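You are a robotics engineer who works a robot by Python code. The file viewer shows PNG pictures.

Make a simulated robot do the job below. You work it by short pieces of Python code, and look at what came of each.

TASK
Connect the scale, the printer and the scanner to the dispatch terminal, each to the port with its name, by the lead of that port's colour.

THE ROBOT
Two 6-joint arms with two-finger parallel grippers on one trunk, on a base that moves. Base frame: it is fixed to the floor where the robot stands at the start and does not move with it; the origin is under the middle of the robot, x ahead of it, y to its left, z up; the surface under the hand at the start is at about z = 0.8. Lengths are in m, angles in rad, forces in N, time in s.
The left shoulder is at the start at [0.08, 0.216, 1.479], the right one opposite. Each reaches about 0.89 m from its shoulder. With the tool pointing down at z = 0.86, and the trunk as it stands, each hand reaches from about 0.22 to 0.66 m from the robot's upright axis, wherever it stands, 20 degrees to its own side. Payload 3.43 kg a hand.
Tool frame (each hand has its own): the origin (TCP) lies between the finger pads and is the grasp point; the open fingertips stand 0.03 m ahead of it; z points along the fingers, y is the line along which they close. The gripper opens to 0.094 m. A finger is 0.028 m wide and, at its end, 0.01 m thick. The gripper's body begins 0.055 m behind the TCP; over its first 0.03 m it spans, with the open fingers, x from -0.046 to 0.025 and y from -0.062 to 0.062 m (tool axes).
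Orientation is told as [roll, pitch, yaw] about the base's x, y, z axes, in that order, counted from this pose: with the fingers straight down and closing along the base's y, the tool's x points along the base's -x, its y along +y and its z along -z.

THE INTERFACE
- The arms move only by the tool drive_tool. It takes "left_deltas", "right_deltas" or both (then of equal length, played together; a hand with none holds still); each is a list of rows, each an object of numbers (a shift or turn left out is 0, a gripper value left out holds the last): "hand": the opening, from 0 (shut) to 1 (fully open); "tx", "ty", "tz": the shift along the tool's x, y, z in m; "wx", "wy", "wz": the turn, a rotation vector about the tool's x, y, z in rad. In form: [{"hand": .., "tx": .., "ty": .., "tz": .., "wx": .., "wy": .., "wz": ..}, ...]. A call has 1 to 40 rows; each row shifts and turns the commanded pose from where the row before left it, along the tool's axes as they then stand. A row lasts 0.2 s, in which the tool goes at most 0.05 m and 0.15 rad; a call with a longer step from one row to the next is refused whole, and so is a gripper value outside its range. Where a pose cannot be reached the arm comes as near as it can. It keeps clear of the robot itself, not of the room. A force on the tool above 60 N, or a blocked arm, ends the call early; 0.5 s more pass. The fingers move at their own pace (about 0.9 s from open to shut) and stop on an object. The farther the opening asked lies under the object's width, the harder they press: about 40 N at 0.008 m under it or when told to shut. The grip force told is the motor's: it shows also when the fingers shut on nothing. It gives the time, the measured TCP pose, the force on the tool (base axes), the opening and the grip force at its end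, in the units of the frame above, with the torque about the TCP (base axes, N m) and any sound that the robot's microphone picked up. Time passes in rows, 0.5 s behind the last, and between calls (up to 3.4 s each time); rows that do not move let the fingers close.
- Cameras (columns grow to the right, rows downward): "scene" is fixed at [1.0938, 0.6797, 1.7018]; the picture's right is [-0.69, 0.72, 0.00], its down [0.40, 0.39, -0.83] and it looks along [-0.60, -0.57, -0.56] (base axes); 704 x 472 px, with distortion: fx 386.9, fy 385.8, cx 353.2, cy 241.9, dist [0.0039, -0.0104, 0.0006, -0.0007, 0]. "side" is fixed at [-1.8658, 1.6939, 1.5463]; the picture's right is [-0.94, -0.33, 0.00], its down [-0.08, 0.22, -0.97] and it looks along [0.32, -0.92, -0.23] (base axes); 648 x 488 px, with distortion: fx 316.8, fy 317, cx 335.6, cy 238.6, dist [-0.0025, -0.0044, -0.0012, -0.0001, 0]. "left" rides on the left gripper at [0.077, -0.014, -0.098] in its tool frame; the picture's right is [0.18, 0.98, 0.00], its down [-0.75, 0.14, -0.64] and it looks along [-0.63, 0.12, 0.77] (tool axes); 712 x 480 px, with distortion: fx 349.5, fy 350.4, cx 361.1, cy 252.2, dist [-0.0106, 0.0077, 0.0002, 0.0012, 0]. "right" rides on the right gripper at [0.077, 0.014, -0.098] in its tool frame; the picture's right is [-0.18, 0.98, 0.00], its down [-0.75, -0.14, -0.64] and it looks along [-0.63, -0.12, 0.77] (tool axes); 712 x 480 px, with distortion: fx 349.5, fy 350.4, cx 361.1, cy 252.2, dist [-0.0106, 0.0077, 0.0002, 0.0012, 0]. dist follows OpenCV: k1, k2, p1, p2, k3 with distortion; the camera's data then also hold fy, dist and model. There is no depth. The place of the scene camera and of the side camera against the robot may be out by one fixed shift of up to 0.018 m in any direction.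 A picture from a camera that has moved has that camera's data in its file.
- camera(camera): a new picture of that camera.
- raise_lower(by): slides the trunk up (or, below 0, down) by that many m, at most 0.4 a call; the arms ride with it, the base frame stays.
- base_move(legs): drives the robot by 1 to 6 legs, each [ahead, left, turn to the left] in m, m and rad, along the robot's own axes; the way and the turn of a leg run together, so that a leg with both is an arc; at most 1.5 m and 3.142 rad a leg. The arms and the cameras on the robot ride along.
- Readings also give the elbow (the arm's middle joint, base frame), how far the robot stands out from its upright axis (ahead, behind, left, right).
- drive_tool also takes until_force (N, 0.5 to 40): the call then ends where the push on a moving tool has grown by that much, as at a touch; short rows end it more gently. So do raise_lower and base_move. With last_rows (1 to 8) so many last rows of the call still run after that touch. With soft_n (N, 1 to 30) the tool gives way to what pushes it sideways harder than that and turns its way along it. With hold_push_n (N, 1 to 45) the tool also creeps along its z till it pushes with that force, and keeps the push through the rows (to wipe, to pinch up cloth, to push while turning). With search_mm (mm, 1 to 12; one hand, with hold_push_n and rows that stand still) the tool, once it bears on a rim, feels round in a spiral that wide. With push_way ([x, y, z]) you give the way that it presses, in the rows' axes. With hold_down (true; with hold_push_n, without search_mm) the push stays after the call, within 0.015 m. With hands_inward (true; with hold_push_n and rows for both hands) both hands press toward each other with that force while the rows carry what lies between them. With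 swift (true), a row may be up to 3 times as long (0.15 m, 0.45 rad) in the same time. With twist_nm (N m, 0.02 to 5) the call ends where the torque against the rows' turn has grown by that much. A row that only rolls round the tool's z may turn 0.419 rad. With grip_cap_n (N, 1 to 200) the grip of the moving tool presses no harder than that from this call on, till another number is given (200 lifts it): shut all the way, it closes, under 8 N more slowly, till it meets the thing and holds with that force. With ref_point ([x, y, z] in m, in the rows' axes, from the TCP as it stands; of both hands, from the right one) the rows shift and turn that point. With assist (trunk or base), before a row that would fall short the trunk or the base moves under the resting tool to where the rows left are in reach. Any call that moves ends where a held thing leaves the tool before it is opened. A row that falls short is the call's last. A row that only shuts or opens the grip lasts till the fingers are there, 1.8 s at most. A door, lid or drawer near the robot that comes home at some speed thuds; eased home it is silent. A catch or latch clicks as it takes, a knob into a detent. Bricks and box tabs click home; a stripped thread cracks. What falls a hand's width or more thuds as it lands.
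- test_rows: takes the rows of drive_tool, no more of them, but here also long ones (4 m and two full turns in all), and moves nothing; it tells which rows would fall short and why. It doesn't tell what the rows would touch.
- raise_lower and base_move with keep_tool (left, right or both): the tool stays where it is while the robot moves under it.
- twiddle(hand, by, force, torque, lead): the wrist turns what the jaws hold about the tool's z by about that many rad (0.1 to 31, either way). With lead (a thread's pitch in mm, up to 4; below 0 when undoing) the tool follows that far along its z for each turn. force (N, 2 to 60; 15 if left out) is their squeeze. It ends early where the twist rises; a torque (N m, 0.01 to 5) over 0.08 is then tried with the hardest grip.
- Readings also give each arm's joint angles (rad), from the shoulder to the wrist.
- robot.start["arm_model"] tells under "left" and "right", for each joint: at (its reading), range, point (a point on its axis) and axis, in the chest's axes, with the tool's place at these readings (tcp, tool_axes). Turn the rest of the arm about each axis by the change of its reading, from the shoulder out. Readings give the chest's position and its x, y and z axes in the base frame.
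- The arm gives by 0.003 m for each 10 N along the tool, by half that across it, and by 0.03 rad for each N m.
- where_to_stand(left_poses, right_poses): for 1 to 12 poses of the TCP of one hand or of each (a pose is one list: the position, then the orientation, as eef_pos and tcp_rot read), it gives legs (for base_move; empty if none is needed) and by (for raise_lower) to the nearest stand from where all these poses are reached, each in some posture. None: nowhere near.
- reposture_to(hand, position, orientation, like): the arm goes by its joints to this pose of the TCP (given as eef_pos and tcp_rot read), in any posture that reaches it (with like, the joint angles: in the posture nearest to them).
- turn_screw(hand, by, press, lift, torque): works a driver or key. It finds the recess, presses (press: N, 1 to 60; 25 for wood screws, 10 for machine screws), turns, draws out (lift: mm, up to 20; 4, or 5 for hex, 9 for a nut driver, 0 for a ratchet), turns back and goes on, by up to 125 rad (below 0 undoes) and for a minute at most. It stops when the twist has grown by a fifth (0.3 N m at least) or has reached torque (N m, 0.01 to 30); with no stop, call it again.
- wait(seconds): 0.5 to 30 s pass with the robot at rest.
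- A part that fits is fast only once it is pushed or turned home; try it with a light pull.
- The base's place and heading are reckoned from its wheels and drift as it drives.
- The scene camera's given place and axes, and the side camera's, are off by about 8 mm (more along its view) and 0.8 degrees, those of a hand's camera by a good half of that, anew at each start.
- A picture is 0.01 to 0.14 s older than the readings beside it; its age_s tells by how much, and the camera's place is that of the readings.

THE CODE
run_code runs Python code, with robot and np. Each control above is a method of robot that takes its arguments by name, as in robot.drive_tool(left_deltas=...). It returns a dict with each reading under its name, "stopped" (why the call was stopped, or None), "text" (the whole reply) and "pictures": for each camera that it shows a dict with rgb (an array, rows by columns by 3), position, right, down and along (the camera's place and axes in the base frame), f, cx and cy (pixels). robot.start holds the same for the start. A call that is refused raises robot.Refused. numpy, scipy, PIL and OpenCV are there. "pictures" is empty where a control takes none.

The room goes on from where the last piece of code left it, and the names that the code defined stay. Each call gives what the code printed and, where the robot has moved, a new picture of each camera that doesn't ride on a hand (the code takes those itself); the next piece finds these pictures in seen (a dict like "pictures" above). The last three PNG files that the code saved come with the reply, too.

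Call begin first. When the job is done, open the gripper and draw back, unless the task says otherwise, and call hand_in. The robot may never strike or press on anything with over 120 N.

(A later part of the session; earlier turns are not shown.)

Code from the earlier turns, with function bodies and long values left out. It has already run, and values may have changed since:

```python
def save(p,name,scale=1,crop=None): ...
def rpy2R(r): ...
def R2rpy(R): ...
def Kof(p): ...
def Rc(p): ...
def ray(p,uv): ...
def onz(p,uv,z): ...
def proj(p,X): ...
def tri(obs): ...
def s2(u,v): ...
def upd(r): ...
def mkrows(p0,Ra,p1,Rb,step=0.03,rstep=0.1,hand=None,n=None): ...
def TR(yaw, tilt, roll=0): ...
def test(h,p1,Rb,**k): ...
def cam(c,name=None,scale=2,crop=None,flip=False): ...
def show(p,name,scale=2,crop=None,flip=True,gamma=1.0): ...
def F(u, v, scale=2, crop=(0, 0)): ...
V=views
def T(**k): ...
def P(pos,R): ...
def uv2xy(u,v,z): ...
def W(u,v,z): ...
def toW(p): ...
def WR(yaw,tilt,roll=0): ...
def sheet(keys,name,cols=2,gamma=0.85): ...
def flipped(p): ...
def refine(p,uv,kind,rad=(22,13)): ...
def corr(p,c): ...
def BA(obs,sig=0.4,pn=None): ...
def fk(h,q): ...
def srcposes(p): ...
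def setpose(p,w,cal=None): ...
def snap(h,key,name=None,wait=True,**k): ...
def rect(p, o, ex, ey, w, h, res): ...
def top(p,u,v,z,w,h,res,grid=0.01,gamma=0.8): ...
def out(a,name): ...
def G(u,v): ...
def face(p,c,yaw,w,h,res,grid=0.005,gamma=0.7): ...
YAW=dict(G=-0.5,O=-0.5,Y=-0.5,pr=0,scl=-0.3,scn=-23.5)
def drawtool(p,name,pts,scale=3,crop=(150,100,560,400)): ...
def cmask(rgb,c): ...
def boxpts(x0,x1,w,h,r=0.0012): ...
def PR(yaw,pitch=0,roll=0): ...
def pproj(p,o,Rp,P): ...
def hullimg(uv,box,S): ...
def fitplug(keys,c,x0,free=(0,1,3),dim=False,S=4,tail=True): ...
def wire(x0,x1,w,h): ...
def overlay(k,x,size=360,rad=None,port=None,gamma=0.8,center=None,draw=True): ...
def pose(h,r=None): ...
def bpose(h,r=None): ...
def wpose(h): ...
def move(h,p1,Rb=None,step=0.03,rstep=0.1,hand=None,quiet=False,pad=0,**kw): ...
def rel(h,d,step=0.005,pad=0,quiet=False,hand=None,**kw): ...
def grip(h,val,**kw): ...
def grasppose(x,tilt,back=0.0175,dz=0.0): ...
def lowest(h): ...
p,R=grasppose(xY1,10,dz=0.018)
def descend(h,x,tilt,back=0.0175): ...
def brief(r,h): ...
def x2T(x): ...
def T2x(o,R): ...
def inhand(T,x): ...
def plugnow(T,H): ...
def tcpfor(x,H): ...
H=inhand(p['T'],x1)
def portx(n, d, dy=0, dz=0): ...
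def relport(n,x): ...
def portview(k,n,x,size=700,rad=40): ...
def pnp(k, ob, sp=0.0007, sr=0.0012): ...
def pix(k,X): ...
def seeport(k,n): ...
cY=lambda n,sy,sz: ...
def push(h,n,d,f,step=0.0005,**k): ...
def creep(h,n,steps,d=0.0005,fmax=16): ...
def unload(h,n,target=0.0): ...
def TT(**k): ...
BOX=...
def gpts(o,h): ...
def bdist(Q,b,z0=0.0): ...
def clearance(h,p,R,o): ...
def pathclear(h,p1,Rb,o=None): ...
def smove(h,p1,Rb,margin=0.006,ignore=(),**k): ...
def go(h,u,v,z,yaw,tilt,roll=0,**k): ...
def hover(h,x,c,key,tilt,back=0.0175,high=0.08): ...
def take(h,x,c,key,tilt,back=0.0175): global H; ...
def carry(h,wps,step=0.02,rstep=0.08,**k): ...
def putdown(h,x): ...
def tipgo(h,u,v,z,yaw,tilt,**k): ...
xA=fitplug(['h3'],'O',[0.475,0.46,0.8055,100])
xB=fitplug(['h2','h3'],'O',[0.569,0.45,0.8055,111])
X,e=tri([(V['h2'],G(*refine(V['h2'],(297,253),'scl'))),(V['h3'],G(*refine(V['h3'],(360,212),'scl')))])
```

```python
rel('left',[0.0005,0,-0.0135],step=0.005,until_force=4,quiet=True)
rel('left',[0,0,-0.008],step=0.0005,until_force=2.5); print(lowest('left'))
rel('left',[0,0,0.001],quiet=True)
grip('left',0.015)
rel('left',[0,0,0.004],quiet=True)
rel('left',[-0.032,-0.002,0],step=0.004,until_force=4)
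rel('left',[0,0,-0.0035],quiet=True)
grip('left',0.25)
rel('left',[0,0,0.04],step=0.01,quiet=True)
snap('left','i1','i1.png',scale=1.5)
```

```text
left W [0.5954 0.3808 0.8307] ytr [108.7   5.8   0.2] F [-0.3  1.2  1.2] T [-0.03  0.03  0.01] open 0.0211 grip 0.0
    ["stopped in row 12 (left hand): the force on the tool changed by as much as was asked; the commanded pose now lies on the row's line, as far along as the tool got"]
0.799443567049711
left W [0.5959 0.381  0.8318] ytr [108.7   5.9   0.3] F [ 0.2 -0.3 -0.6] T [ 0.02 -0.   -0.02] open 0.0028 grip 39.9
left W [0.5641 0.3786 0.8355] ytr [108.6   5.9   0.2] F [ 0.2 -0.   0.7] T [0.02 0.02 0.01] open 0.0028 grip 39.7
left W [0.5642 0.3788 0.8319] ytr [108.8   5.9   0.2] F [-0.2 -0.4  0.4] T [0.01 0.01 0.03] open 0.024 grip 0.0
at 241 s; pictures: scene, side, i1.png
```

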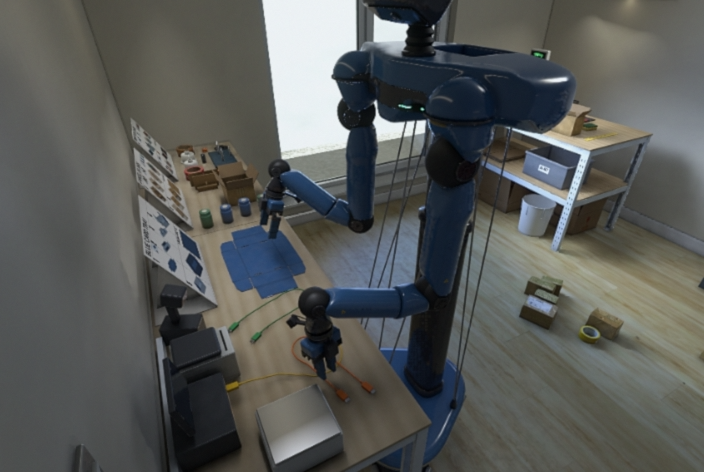

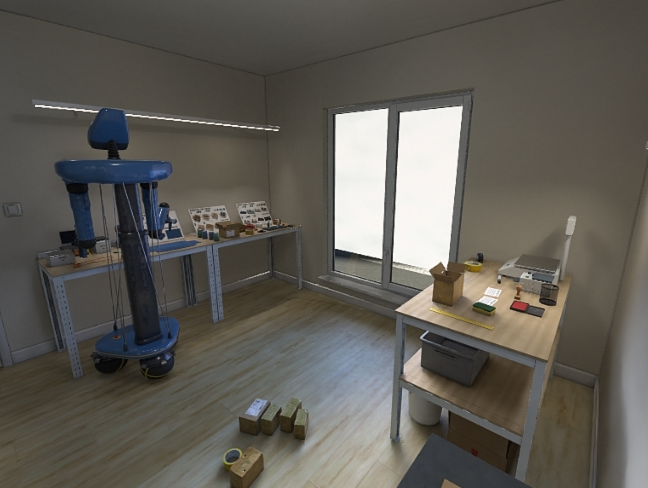

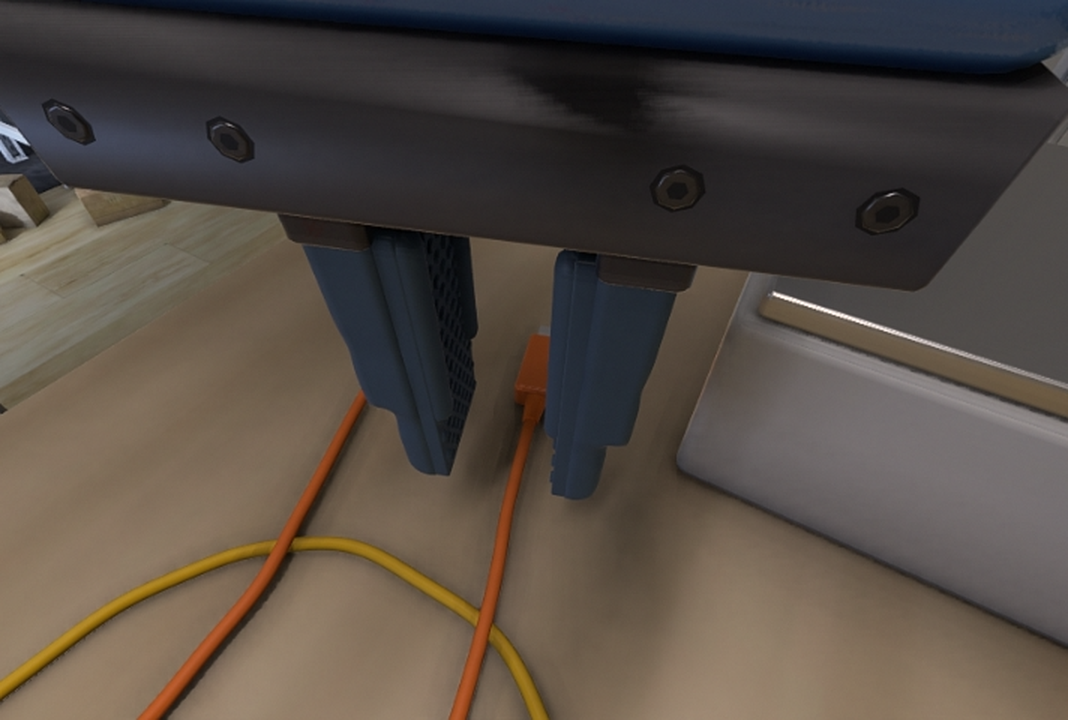

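```python
xB=fitplug(['i1'],'O',[0.539,0.448,0.8055,109]); print(xB)
xB=hover('left',xB,'O','i2',10,high=0.04)
out(overlay('i2',xB,500),'g1.png'); show(V['i2'],'i2.png',1.2)
```

```text
[  0.5416   0.4493   0.8055 106.3957   0.       0.    ]
plug [  0.5419   0.4496   0.8055 105.7663   0.       0.    ]
at 244 s; pictures: scene, side, g1.png, i2.png
```

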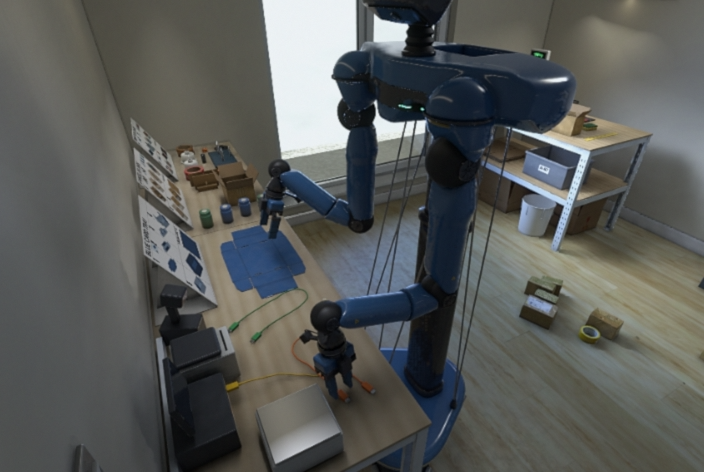

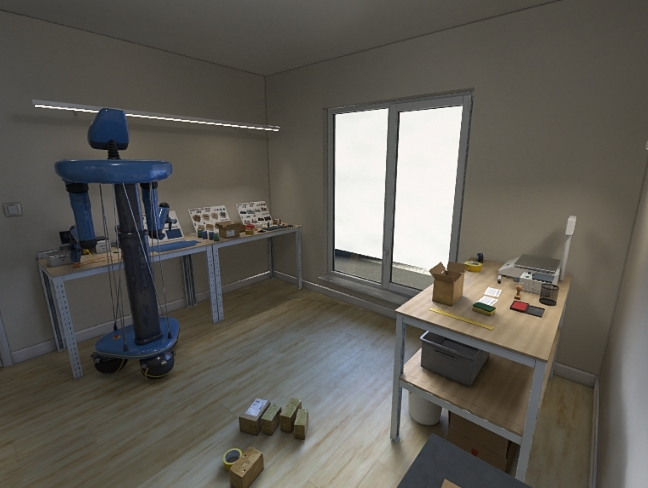

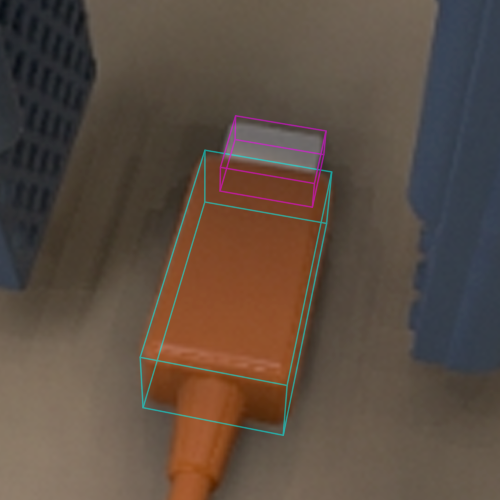

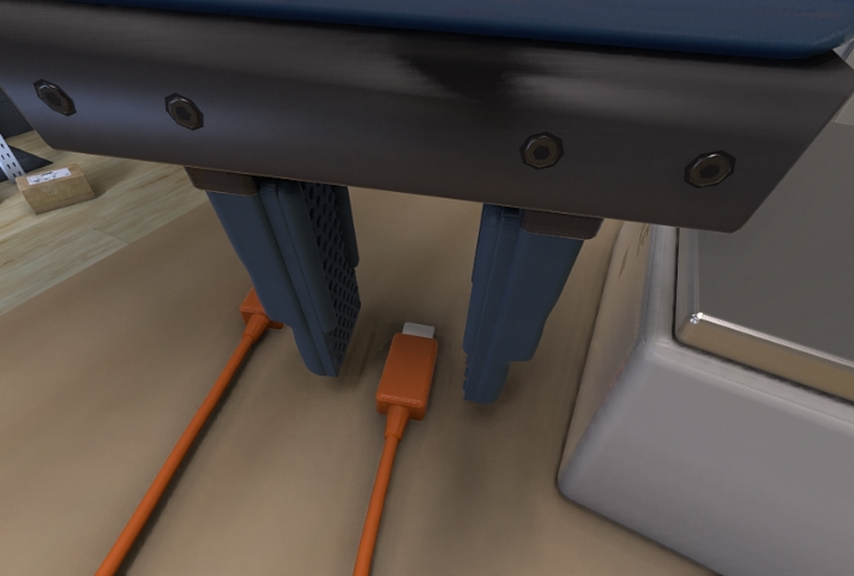

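```python
x1=take('left',xB,'O','i3',10)
rel('left',[0,-0.005,0.03],step=0.008,quiet=True)
carry('left',[(0.55,0.40,0.87,90),(0.62,0.375,0.875,55),(0.70,0.362,0.86,15),tuple(portx('O',0.04))])
r=move('left',*tcpfor(portx('O',0.014,dz=0.0005),H),step=0.005,until_force=3)
p=snap('left','i4','i4.png',scale=1.5); x4=plugnow(p['T'],H); print(relport('O',x4))
out(portview('i4','O',x4),'g1.png')
```

```text
lowest before 0.8046463353674073
left W [0.5474 0.4281 0.8317] ytr [105.5   9.8   0.1] F [-0.5 -0.1  1.3] T [0.01 0.01 0.  ] open 0.0379 grip 0.0
    ["stopped in row 13 (left hand): the force on the tool changed by as much as was asked; the commanded pose now lies on the row's line, as far along as the tool got"]
lowest at touch 0.7997349187524367
left W [0.5478 0.4291 0.8315] ytr [105.4   9.8   0.1] F [ 0.4 -0.4 -0.1] T [0.02 0.01 0.02] open 0.016 grip 39.8
in hand [-0.0168  0.0003  0.0293] [  0.5417   0.4493   0.8055 106.3088   0.       0.    ]
  at [ 0.55   0.399  0.87  90.241  0.021  0.029] F [ 0.4 -0.4  0. ] 0.016
  at [ 0.62   0.376  0.875 54.587 -0.005 -0.027] F [-0.2  0.5 -0.4] 0.0157
  at [ 0.701  0.363  0.86  15.308  0.072  0.015] F [0.1 0.6 0.1] 0.0157
  at [ 0.766  0.36   0.841 -0.469  0.226  0.23 ] F [0.4 0.4 0.1] 0.0157
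left W [0.7698 0.358  0.8669] ytr [-1.3 10.   0.2] F [-0.9 -0.1 -0.3] T [ 0.   -0.01  0.  ] open 0.0157 grip 40.3
(array([-5.63, -1.39,  0.47]), array([0.09, 0.23, 0.08]))
at 260 s; pictures: scene, side, i4.png, g1.png
```

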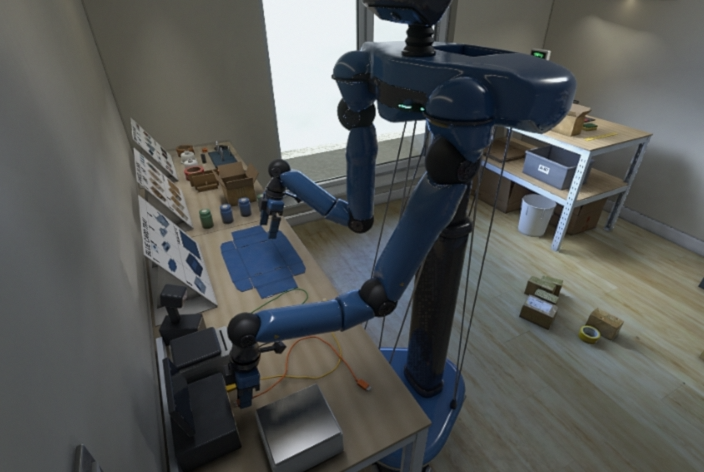

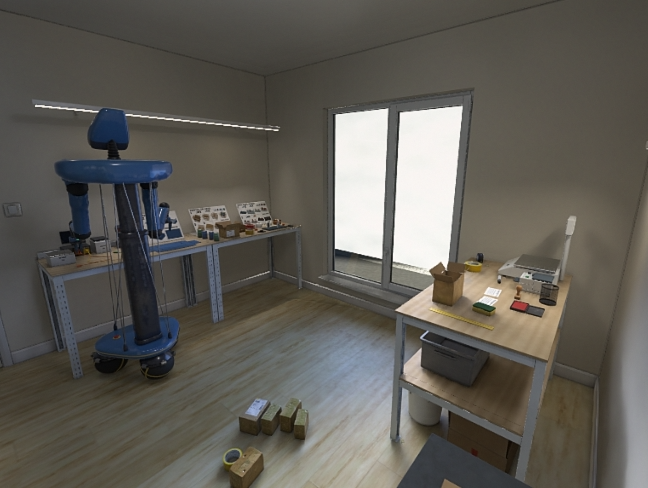

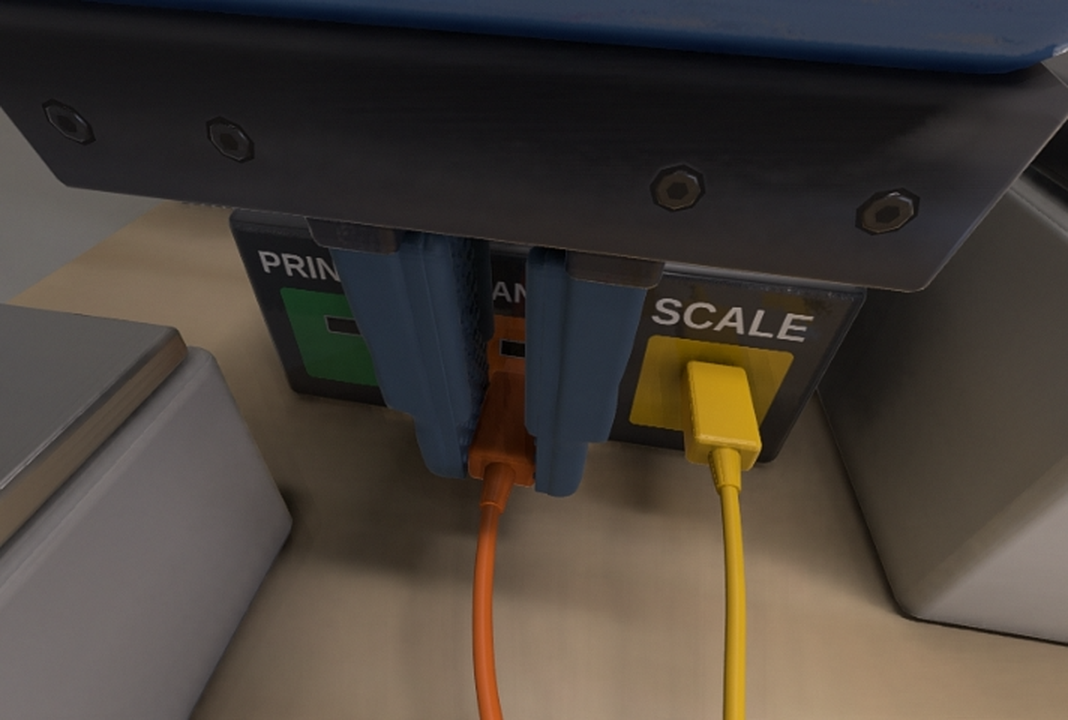

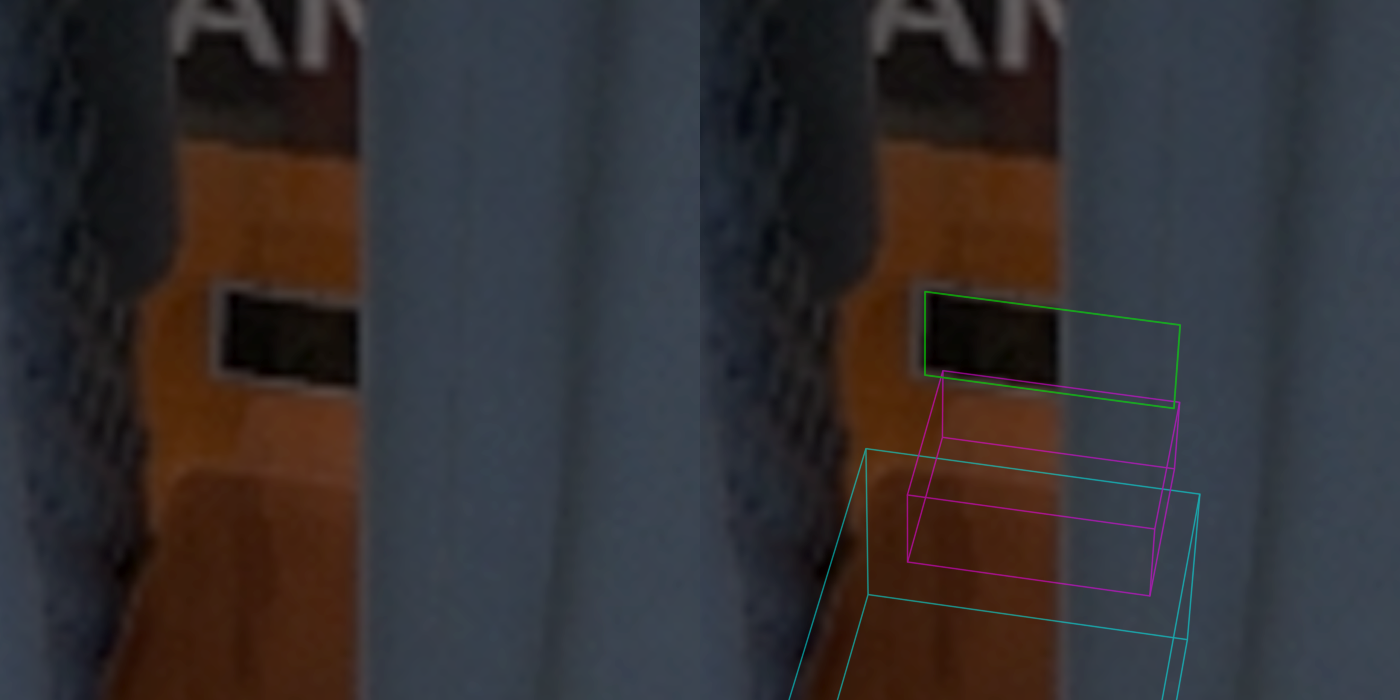

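```python
rel('left',[0,0.0015,0.0004],pad=1)
r=push('left','O',0.014,3)
p=snap('left','i5'); out(portview('i5','O',plugnow(p['T'],H)),'g1.png')
```

```text
left W [0.7699 0.3602 0.8672] ytr [-1.2  9.7 -0.3] F [-0.3  0.8 -1.8] T [ 0.    0.   -0.02] open 0.0157 grip 40.5
left W [0.7777 0.3598 0.8665] ytr [-1.2  9.4 -0.2] F [-1.6  0.9  0.9] T [-0.01  0.02  0.04] open 0.0158 grip 40.1
    ["stopped in row 19 (left hand): the force on the tool changed by as much as was asked; the commanded pose now lies on the row's line, as far along as the tool got"]
   tip rel port (array([ 1.73,  0.2 , -0.25]), array([ 0.14, -0.4 , -0.33]))
at 266 s; pictures: scene, side, g1.png
```

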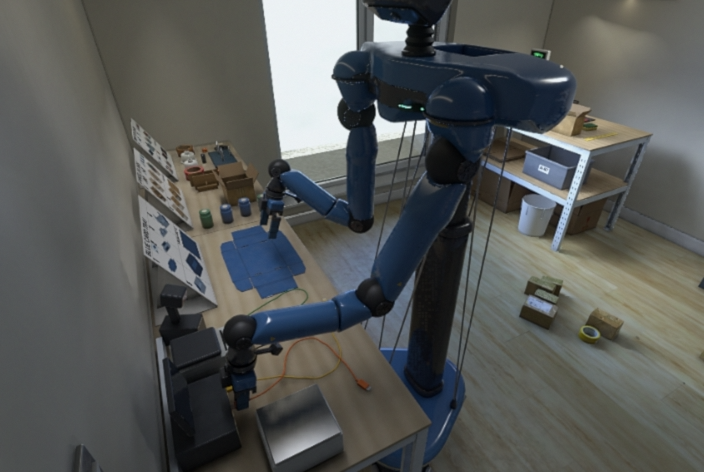

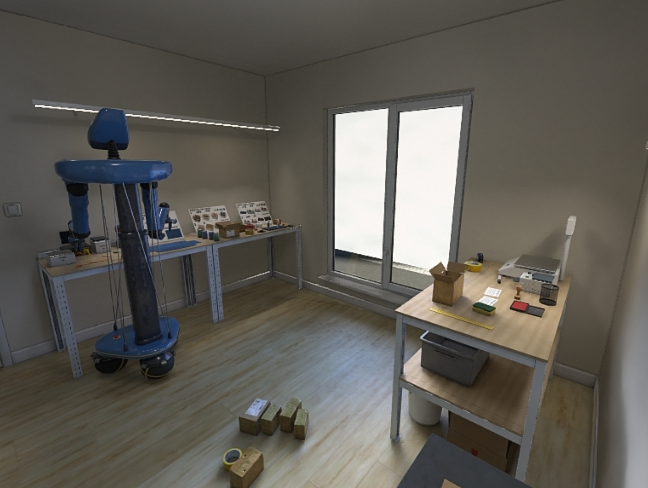

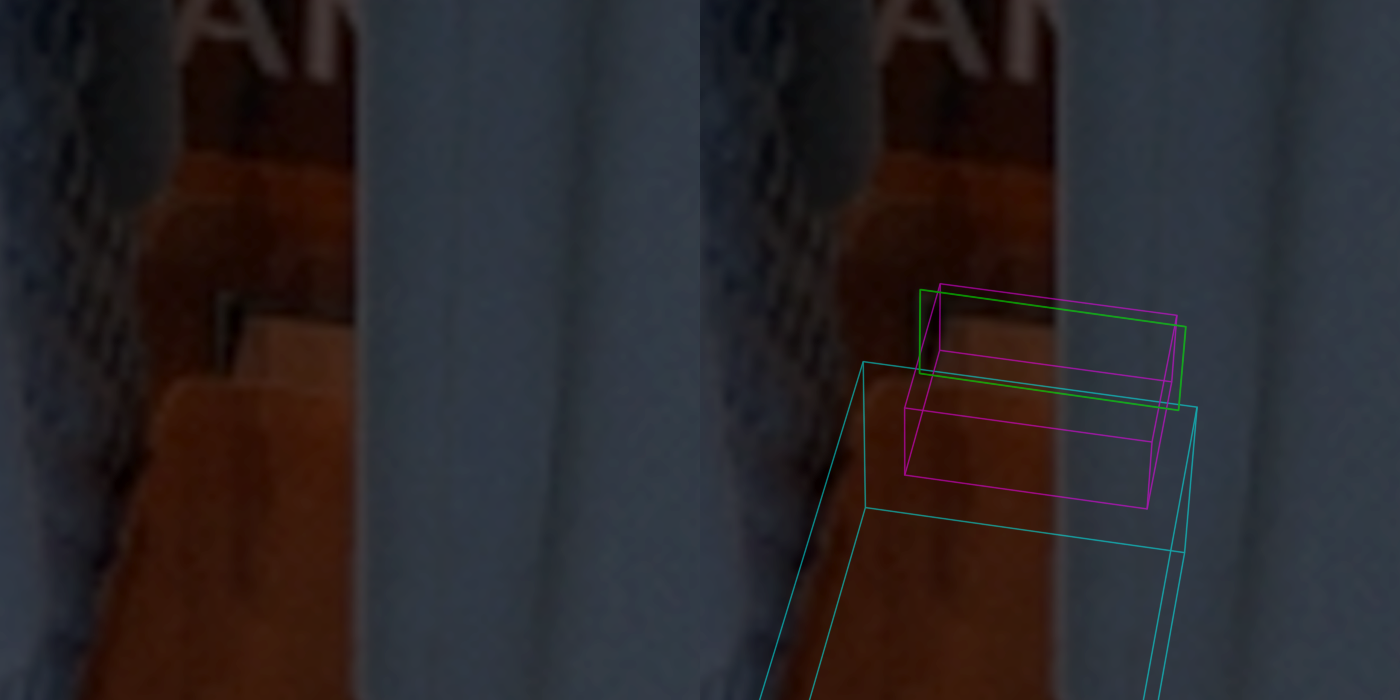

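```python
def creep(h,n,steps,d=0.001,fmax=16,comply=0.00012,after=None):
    a=PR(YAW[n]); f=np.zeros(3); snapped=None
    for i in range(steps):
        r=rel(h,a@np.array([d,np.clip(f[1]*comply,-.0004,.0004),np.clip(f[2]*comply,-.0004,.0004)]),pad=3,quiet=True)
        f=a.T@toW(r[h+'_force']); e=relport(n,plugnow(bpose(h),H))
        extra=[l for l in r['text'].split('\n') if not any(l.startswith(k) for k in ('t:','left_','right_','trunk travel','robot x','stands out','chest','left joints allow','right joints allow'))]
        print(i,e[0].round(1),e[1].round(1),'F',f.round(1),extra)
        if 'snap' in r['text']: snapped=i
        if np.linalg.norm(f)>fmax or r['stopped']: break
        if after is not None and snapped is not None and i>=snapped+after: break
    return snapped
s=creep('left','O',24,fmax=16)
p=snap('left','i6'); out(portview('i6','O',plugnow(p['T'],H)),'g1.png')
```

```text
0 [ 1.9 -0.2  0.7] [ 0.2 -0.5 -0.3] F [-2.2  1.   0.4] []
1 [2.4 0.6 0.6] [ 0.2 -0.6 -0.3] F [-4.   0.5  1. ] []
2 [2.8 0.9 0.5] [ 0.2 -0.7 -0.2] F [-4.7  0.7  1.5] []
3 [3.8 1.2 1.5] [ 0.2 -0.8 -0.2] F [-6.   1.   0.3] []
4 [3.2 1.4 0.6] [ 0.3 -0.9 -0.2] F [-7.4  1.9  0.3] []
5 [4.  1.4 1.3] [ 0.3 -1.  -0.2] F [-7.6  2.1 -1.2] []
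6 [4.9 1.5 1.5] [ 0.2 -1.  -0.3] F [-9.5  0.8 -0.3] []
7 [5.3 1.6 1.4] [ 0.2 -1.1 -0.3] F [-10.4   0.    0.9] []
8 [4.8 0.9 0.4] [-0.  -1.2 -0.3] F [-12.2  -0.7   0.8] []
9 [7.5 0.8 0.6] [ 0.1 -1.  -0.3] F [-8.8  0.2  0.1] ['heard: snap']
10 [7.8 1.1 0.9] [ 0.1 -1.  -0.3] F [-8.3  1.2  0. ] []
11 [8.7 1.1 0.2] [ 0.1 -1.1 -0.3] F [-9.4 -0.1  0.2] []
12 [8.7 1.8 0.5] [ 0.1 -1.2 -0.3] F [-11.8  -1.    0.9] []
13 [8.6 1.9 0.5] [ 0.2 -1.4 -0.3] F [-13.8   0.3  -0.9] []
14 [8.6 1.6 0.6] [ 0.2 -1.5 -0.2] F [-15.1   0.6  -1. ] []
15 [10.1  1.2 -0.3] [ 0.1 -1.6 -0.3] F [-17.9   0.2   2.2] []
at 281 s; pictures: scene, side, g1.png
```

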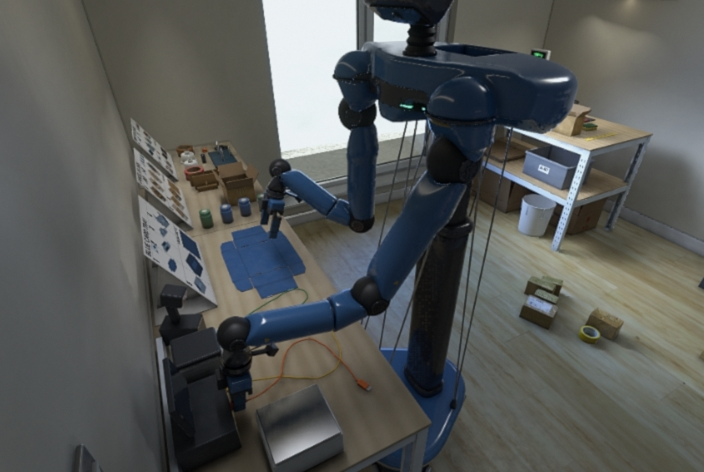

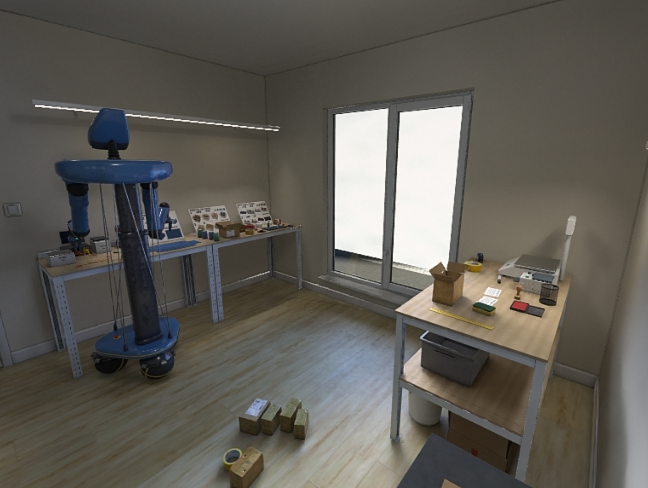

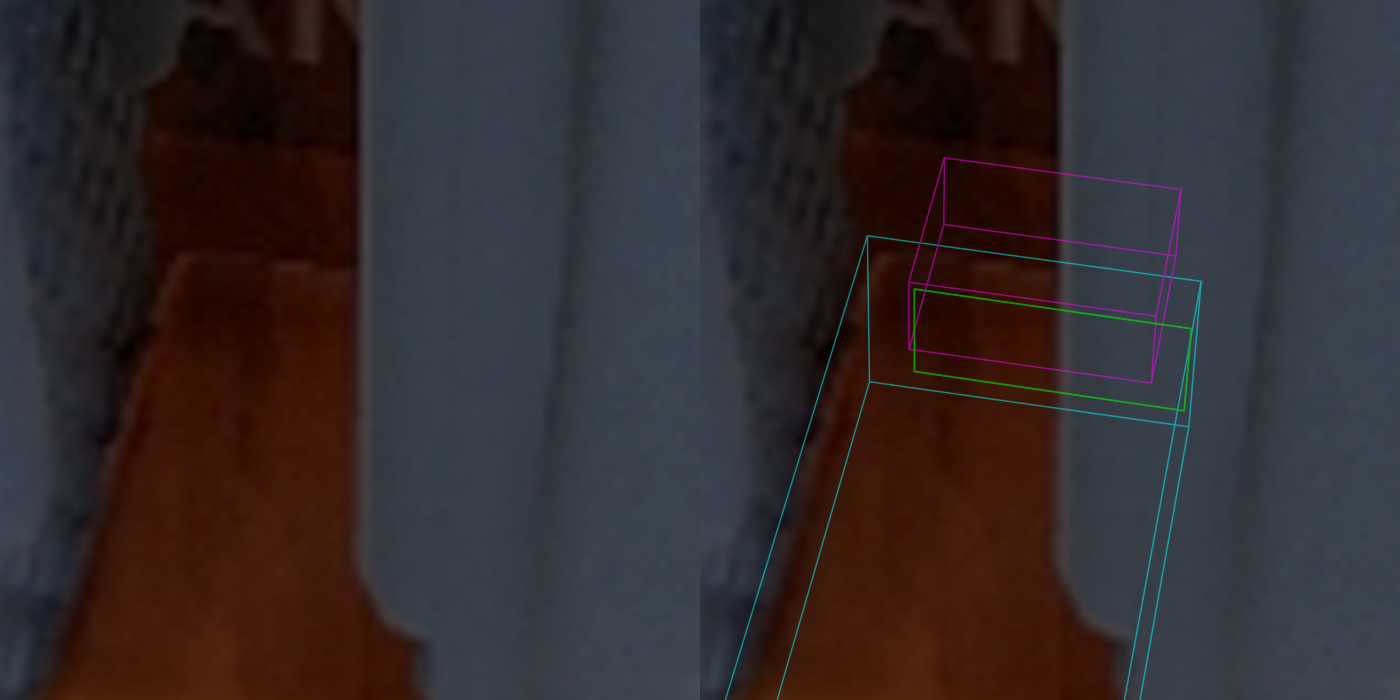

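```python
def finish(h,n):
    unload(h,n,2.0)
    rel(h,PR(YAW[n])@np.array([0.0015,0,0]),step=0.001,pad=1,quiet=True)
    grip(h,0.33)
    rel(h,PR(YAW[n])@np.array([-0.004,0,0.03]),step=0.008,until_force=5)
finish('left','O')
go('left',0.75,0.37,0.94,0,10,hand=0.45)
snap('left','j0')
tipgo('left',0.786,0.492,0.905,0,3)
snap('left','j1')
sheet(['j0','j1'],'s1.png')
R=WR(0,-3); test('left',W(0.786,0.492,0.83)-0.03*R[:,2],R,step=0.01); print(pathclear('left',W(0.786,0.492,0.83)-0.03*R[:,2],R))
```

```text
unload [-18.6   1.2   1.2] [10.13  1.21 -0.27]
  unload [-13.3   1.1   0.5] [9.14 1.5  0.5 ]
  unload [-7.5 -0.8 -3.1] [ 9.25  1.16 -0.08]
  unload [-1.8 -1.1 -2.3] [9.44 1.07 0.78]
  unload [-0.7 -0.8  0.3] [9.27 0.85 0.45]
  unload [1.5 0.5 0.2] [9.68 1.17 1.43]
left W [0.785  0.3597 0.8666] ytr [-1.1  9.6 -0.2] F [0.4 1.1 0.2] T [ 0.   -0.01 -0.02] open 0.0305 grip 0.0
left W [0.7812 0.3596 0.8972] ytr [-1.1  9.6 -0.2] F [-0.4 -0.  -0.2] T [ 0.   -0.01  0.  ] open 0.0305 grip 0.0
Traceback (most recent call last):
  File "code44", line 8, in <module>
    go('left',0.75,0.37,0.94,0,10,hand=0.45)
    ~~^^^^^^^^^^^^^^^^^^^^^^^^^^^^^^^^^^^^^^
  File "code30", line 39, in go
    def go(h,u,v,z,yaw,tilt,roll=0,**k): return smove(h,W(u,v,z),WR(yaw,tilt,roll),**k)
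                                                ~~~~~^^^^^^^^^^^^^^^^^^^^^^^^^^^^^^^^^^
  File "code30", line 37, in smove
    if bad: raise RuntimeError('too close %s'%bad)
            ^^^^^^^^^^^^^^^^^^^^^^^^^^^^^^^^^^^^^^
RuntimeError: too close {'term': np.float64(0.0057)}
at 292 s; pictures: scene, side
```

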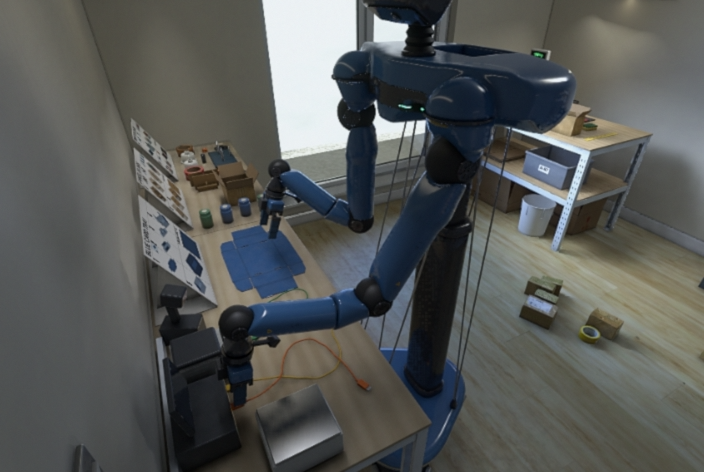

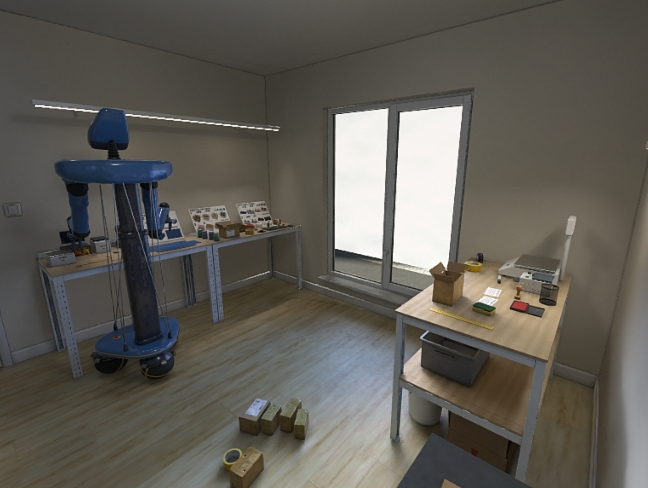

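```python
go('left',0.75,0.37,0.94,0,10,hand=0.45,margin=0.003)
snap('left','j0')
tipgo('left',0.786,0.492,0.905,0,3)
snap('left','j1')
sheet(['j0','j1'],'s1.png')
R=WR(0,-3); test('left',W(0.786,0.492,0.83)-0.03*R[:,2],R,step=0.01); print(pathclear('left',W(0.786,0.492,0.83)-0.03*R[:,2],R))
```

```text
left W [0.749  0.3717 0.9403] ytr [-0.3  9.8  0.3] F [-0.5  0.8  0.6] T [-0.01  0.02  0.  ] open 0.0429 grip 0.1
left W [0.7855 0.4914 0.9336] ytr [-0.3  3.1 -0. ] F [ 0.7 -0.6 -0.2] T [-0.02 -0.02 -0.01] open 0.0429 grip 0.1
every row is in reach
{'scale': np.float64(0.009020556978681427), 'term': np.float64(0.004519034779888077), 'screen': np.float64(0.02912469157611186), 'printer': np.float64(0.1804318485882325), 'lid': np.float64(0.18489027651486634), 'board': np.float64(0.4786018059485823), 'scanner': np.float64(0.3500441914683069), 'table': np.float64(0.028714960656355815)}
at 295 s; pictures: scene, side, s1.png
```

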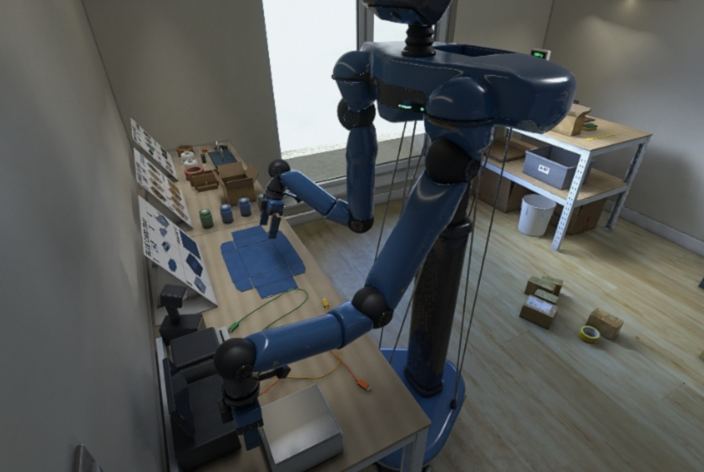

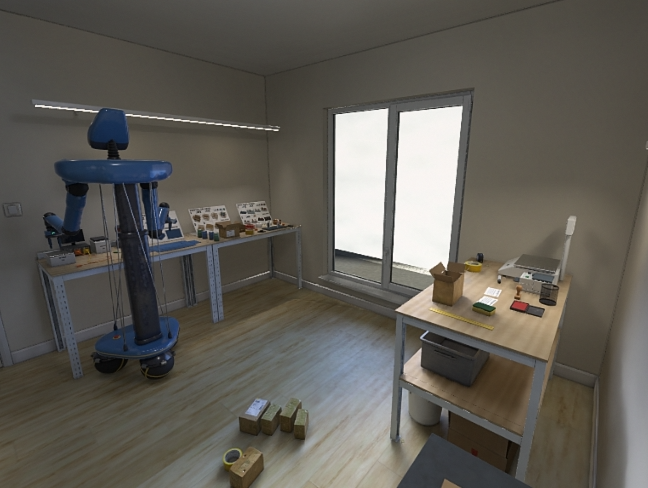

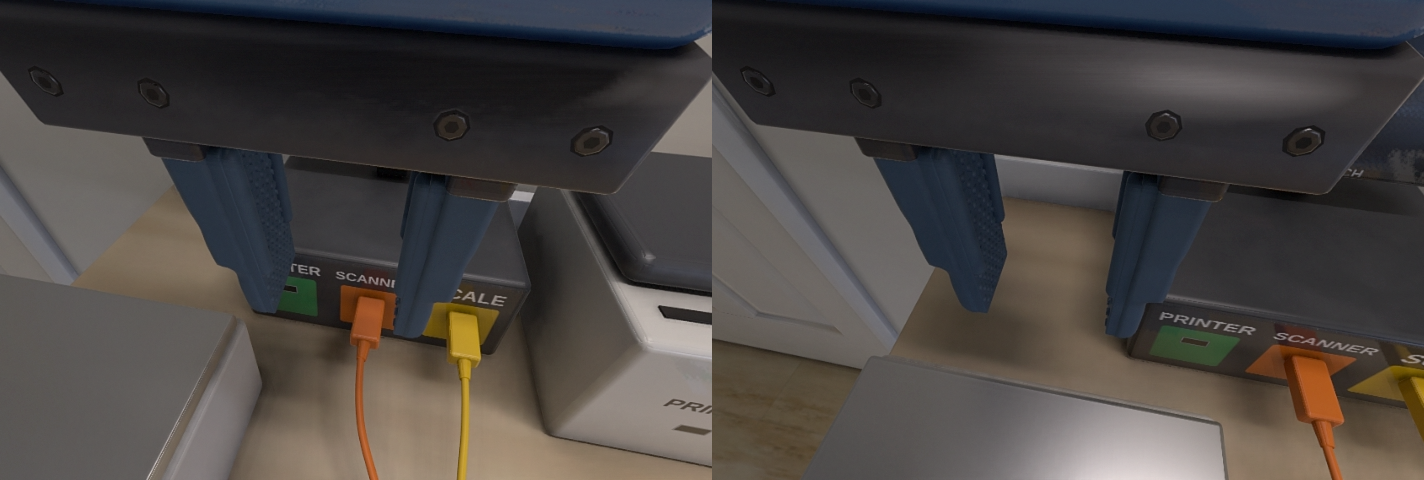

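```python
tipgo('left',0.7835,0.494,0.835,0,-2,step=0.008,until_force=4,margin=0.004)
r=rel('left',[-0.015,0,0],step=0.001,until_force=3); u0=wpose('left')[0][0]
for i in range(16):
    r=rel('left',[-0.002,0,0],step=0.001,pad=2,quiet=True); f=toW(r['left_force']); print(wpose('left')[0],f.round(1))
    if abs(f[0])>20 or u0-wpose('left')[0][0]>0.0195: break
rel('left',[0.014,0,0],step=0.003)
rel('left',[0,0,0.07],step=0.012,until_force=4)
BOX['scale']=[0.581,0.742,0.421,0.563,0.882]
snap('left','j2','j2.png',scale=1.5)
out(top(V['j2'],0.76,0.47,0.878,0.24,0.14,0.0003,0.01),'g1.png')
```

```text
left W [0.7851 0.4955 0.8668] ytr [ 0.  -1.5  0. ] F [-0.2  0.8 -0.6] T [-0.03  0.02  0.  ] open 0.0429 grip 0.1
left W [0.7785 0.4949 0.8668] ytr [ 0.  -1.8 -0.1] F [1.1 0.3 0.3] T [ 0.    0.   -0.01] open 0.0429 grip 0.0
    ["stopped in row 10 (left hand): the force on the tool changed by as much as was asked; the commanded pose now lies on the row's line, as far along as the tool got"]
[0.7776 0.4937 0.866 ] [ 4.9 -0.1  0.9]
[0.7774 0.4944 0.8661] [ 8.9 -0.7 -0.6]
[0.7765 0.4945 0.8667] [11.8  0.5  0.6]
[0.7753 0.4944 0.8653] [13.3  0.9 -0.9]
[0.7733 0.4953 0.8657] [13.7  0.2 -1.3]
[0.7706 0.495  0.8657] [13.3 -0.2  1.2]
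[0.7682 0.4948 0.8654] [11.9  0.6 -1.1]
[0.7657 0.4938 0.8662] [12.4  1.9 -0.5]
[0.7649 0.4943 0.8658] [12.9  0.7 -0.8]
[0.7629 0.494  0.8658] [13.3  0.1 -1.4]
[0.7604 0.4943 0.8659] [12.3  0.1 -1.2]
[0.7577 0.4942 0.8664] [11.6  0.6  0.7]
left W [0.7664 0.4944 0.8659] ytr [ 0.1 -1.9 -0. ] F [ 0.2 -0.6  1. ] T [ 0.02  0.02 -0.01] open 0.0428 grip 0.0
left W [0.7659 0.4945 0.9363] ytr [ 0.1 -1.8 -0. ] F [-0.4  0.3 -0.1] T [ 0.01 -0.02  0.02] open 0.0428 grip 0.0
at 319 s; pictures: scene, side, j2.png, g1.png
```

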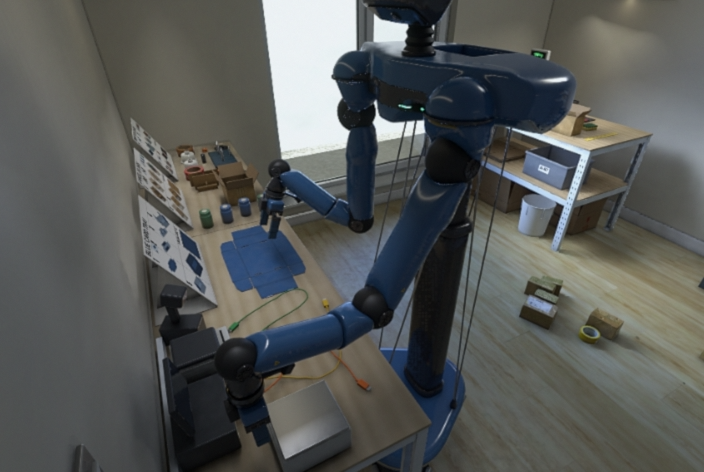

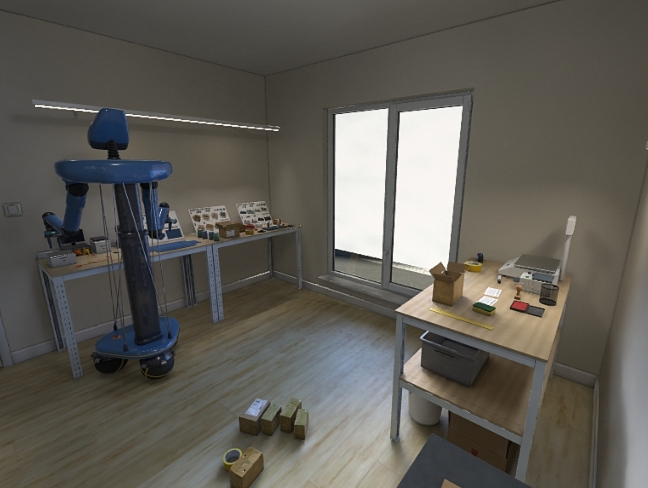

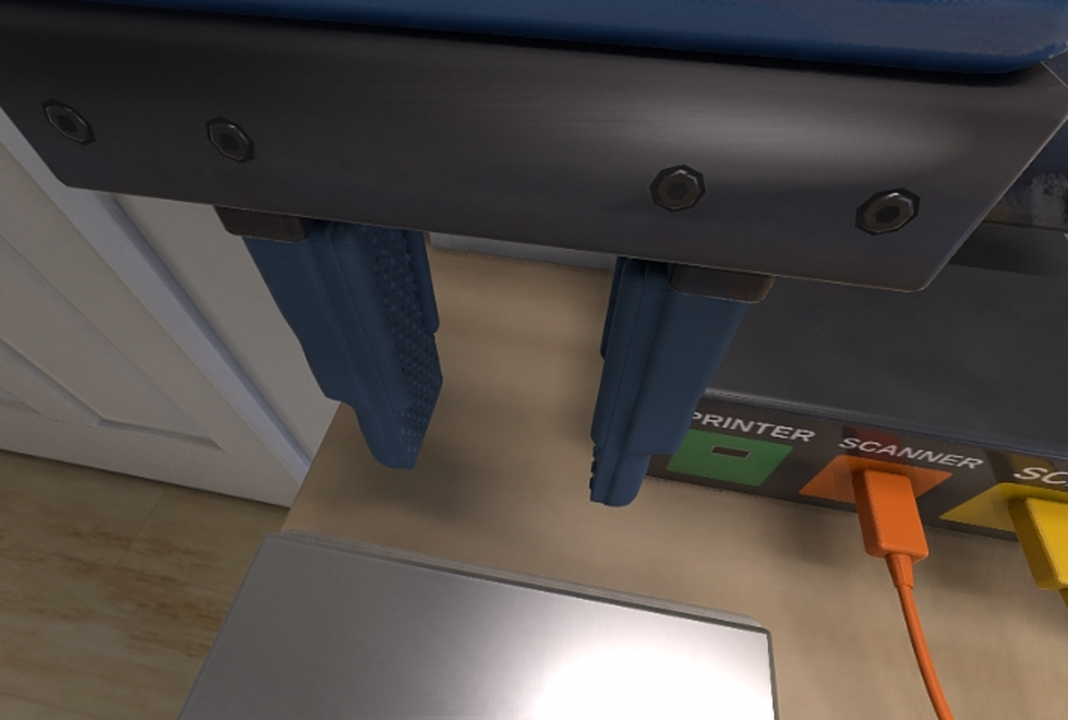

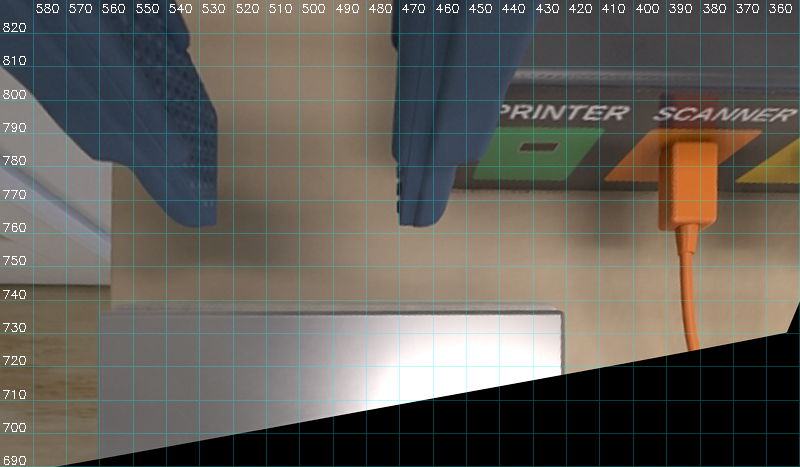

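```python
go('left',0.70,0.36,0.96,0,12)
go('left',0.64,0.17,0.93,25,12,hand=0.9)
snap('left','k0','k0.png',scale=1.5)
xG1=fitplug(['k0'],'G',[0.698,0.141,0.8055,35]); xG2=fitplug(['k0'],'G',[0.752,0.066,0.8055,35]); print(xG1,xG2)
out(np.hstack([overlay('k0',xG1,400),overlay('k0',xG2,400)]),'g1.png')
```

```text
left W [0.7004 0.3589 0.9592] ytr [ 0.3 12.  -0.1] F [ 0.5  0.8 -0.1] T [ 0.01  0.   -0.02] open 0.0428 grip 0.0
left W [0.6389 0.1701 0.9293] ytr [24.9 11.9  0.3] F [ 0.4  0.4 -0.9] T [-0.03  0.02 -0.01] open 0.0843 grip 0.0
[ 0.7011  0.1399  0.8055 32.5215  0.      0.    ] [ 0.7524  0.0643  0.8055 30.6881  0.      0.    ]
at 323 s; pictures: scene, side, k0.png, g1.png
```

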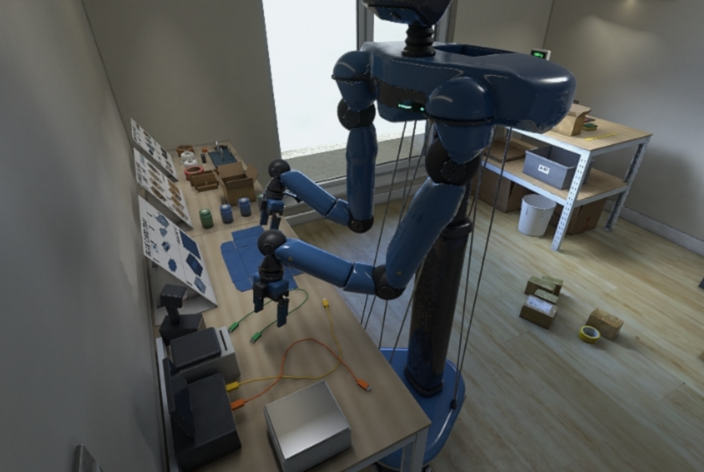

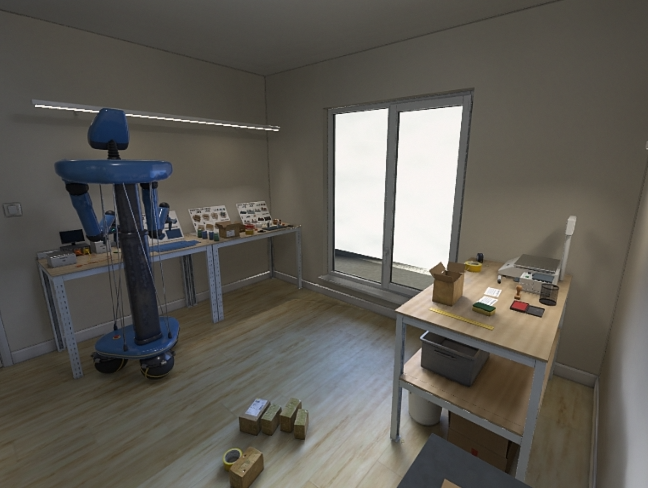

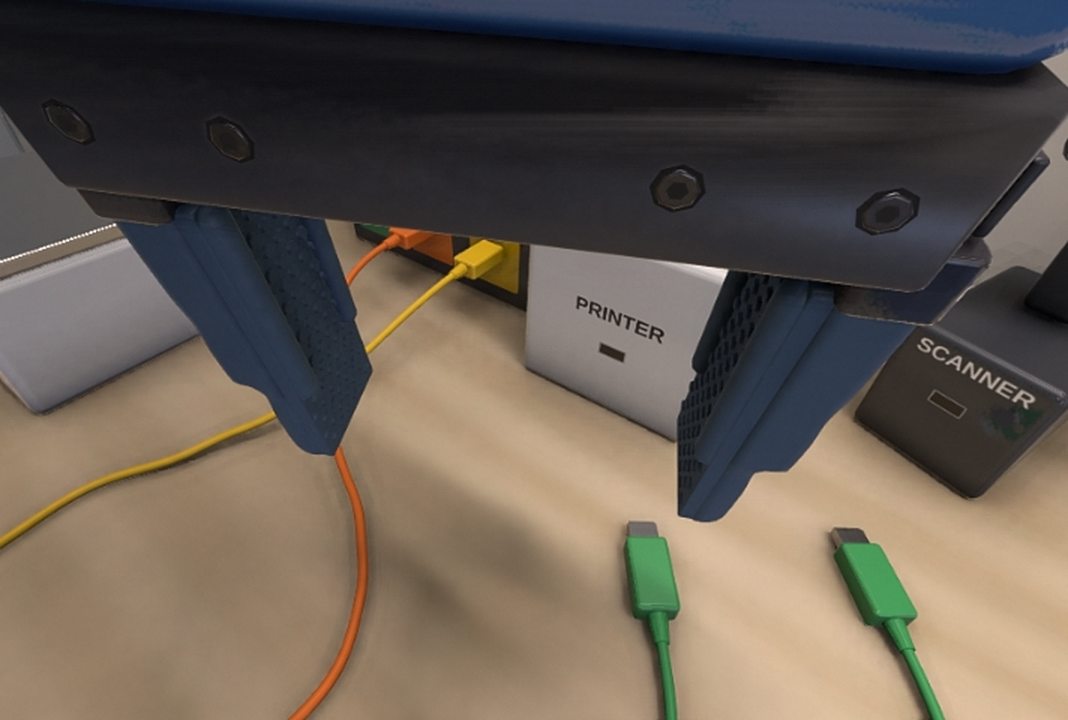

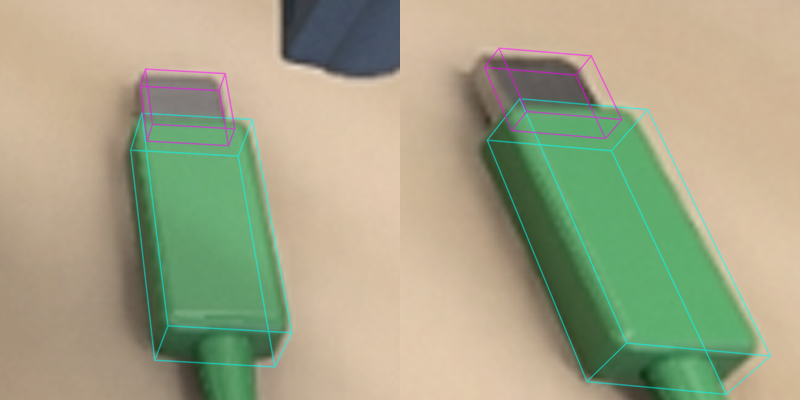

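```python
xG1=hover('left',xG1,'G','k1',8,high=0.05)
x1=take('left',xG1,'G','k2',8)
rel('left',[-0.005,0,0.03],step=0.008,quiet=True)
carry('left',[(0.68,0.20,0.875,35),(0.68,0.30,0.895,35),(0.72,0.365,0.90,25)])
snap('left','k3','k3.png',scale=1.2)
```

```text
plug [ 0.7001  0.1408  0.8055 34.6381  0.      0.    ]
lowest before 0.8049460009889868
left W [0.6828 0.1275 0.8321] ytr [34.5  7.9 -0. ] F [-0.6  1.1  1. ] T [-0.03  0.01 -0.01] open 0.0376 grip 0.2
    ["stopped in row 13 (left hand): the force on the tool changed by as much as was asked; the commanded pose now lies on the row's line, as far along as the tool got"]
lowest at touch 0.8004905511317493
left W [0.6827 0.127  0.8336] ytr [34.5  7.9  0.1] F [-0.2  0.5  0.5] T [ 0.01 -0.04 -0.03] open 0.0159 grip 40.3
in hand [-0.0178  0.0001  0.0306] [ 0.7011  0.1398  0.8055 34.9089  0.      0.    ]
  at [ 0.678  0.201  0.875 34.961 -0.072 -0.083] F [1.  0.8 0.1] 0.0159
  at [ 0.681  0.299  0.895 34.929 -0.023  0.014] F [ 0.7  0.6 -1.2] 0.0159
  at [ 0.719  0.368  0.899 25.477  0.083  0.116] F [-0.1  0.1 -0.3] 0.0159
at 339 s; pictures: scene, side, k3.png
```

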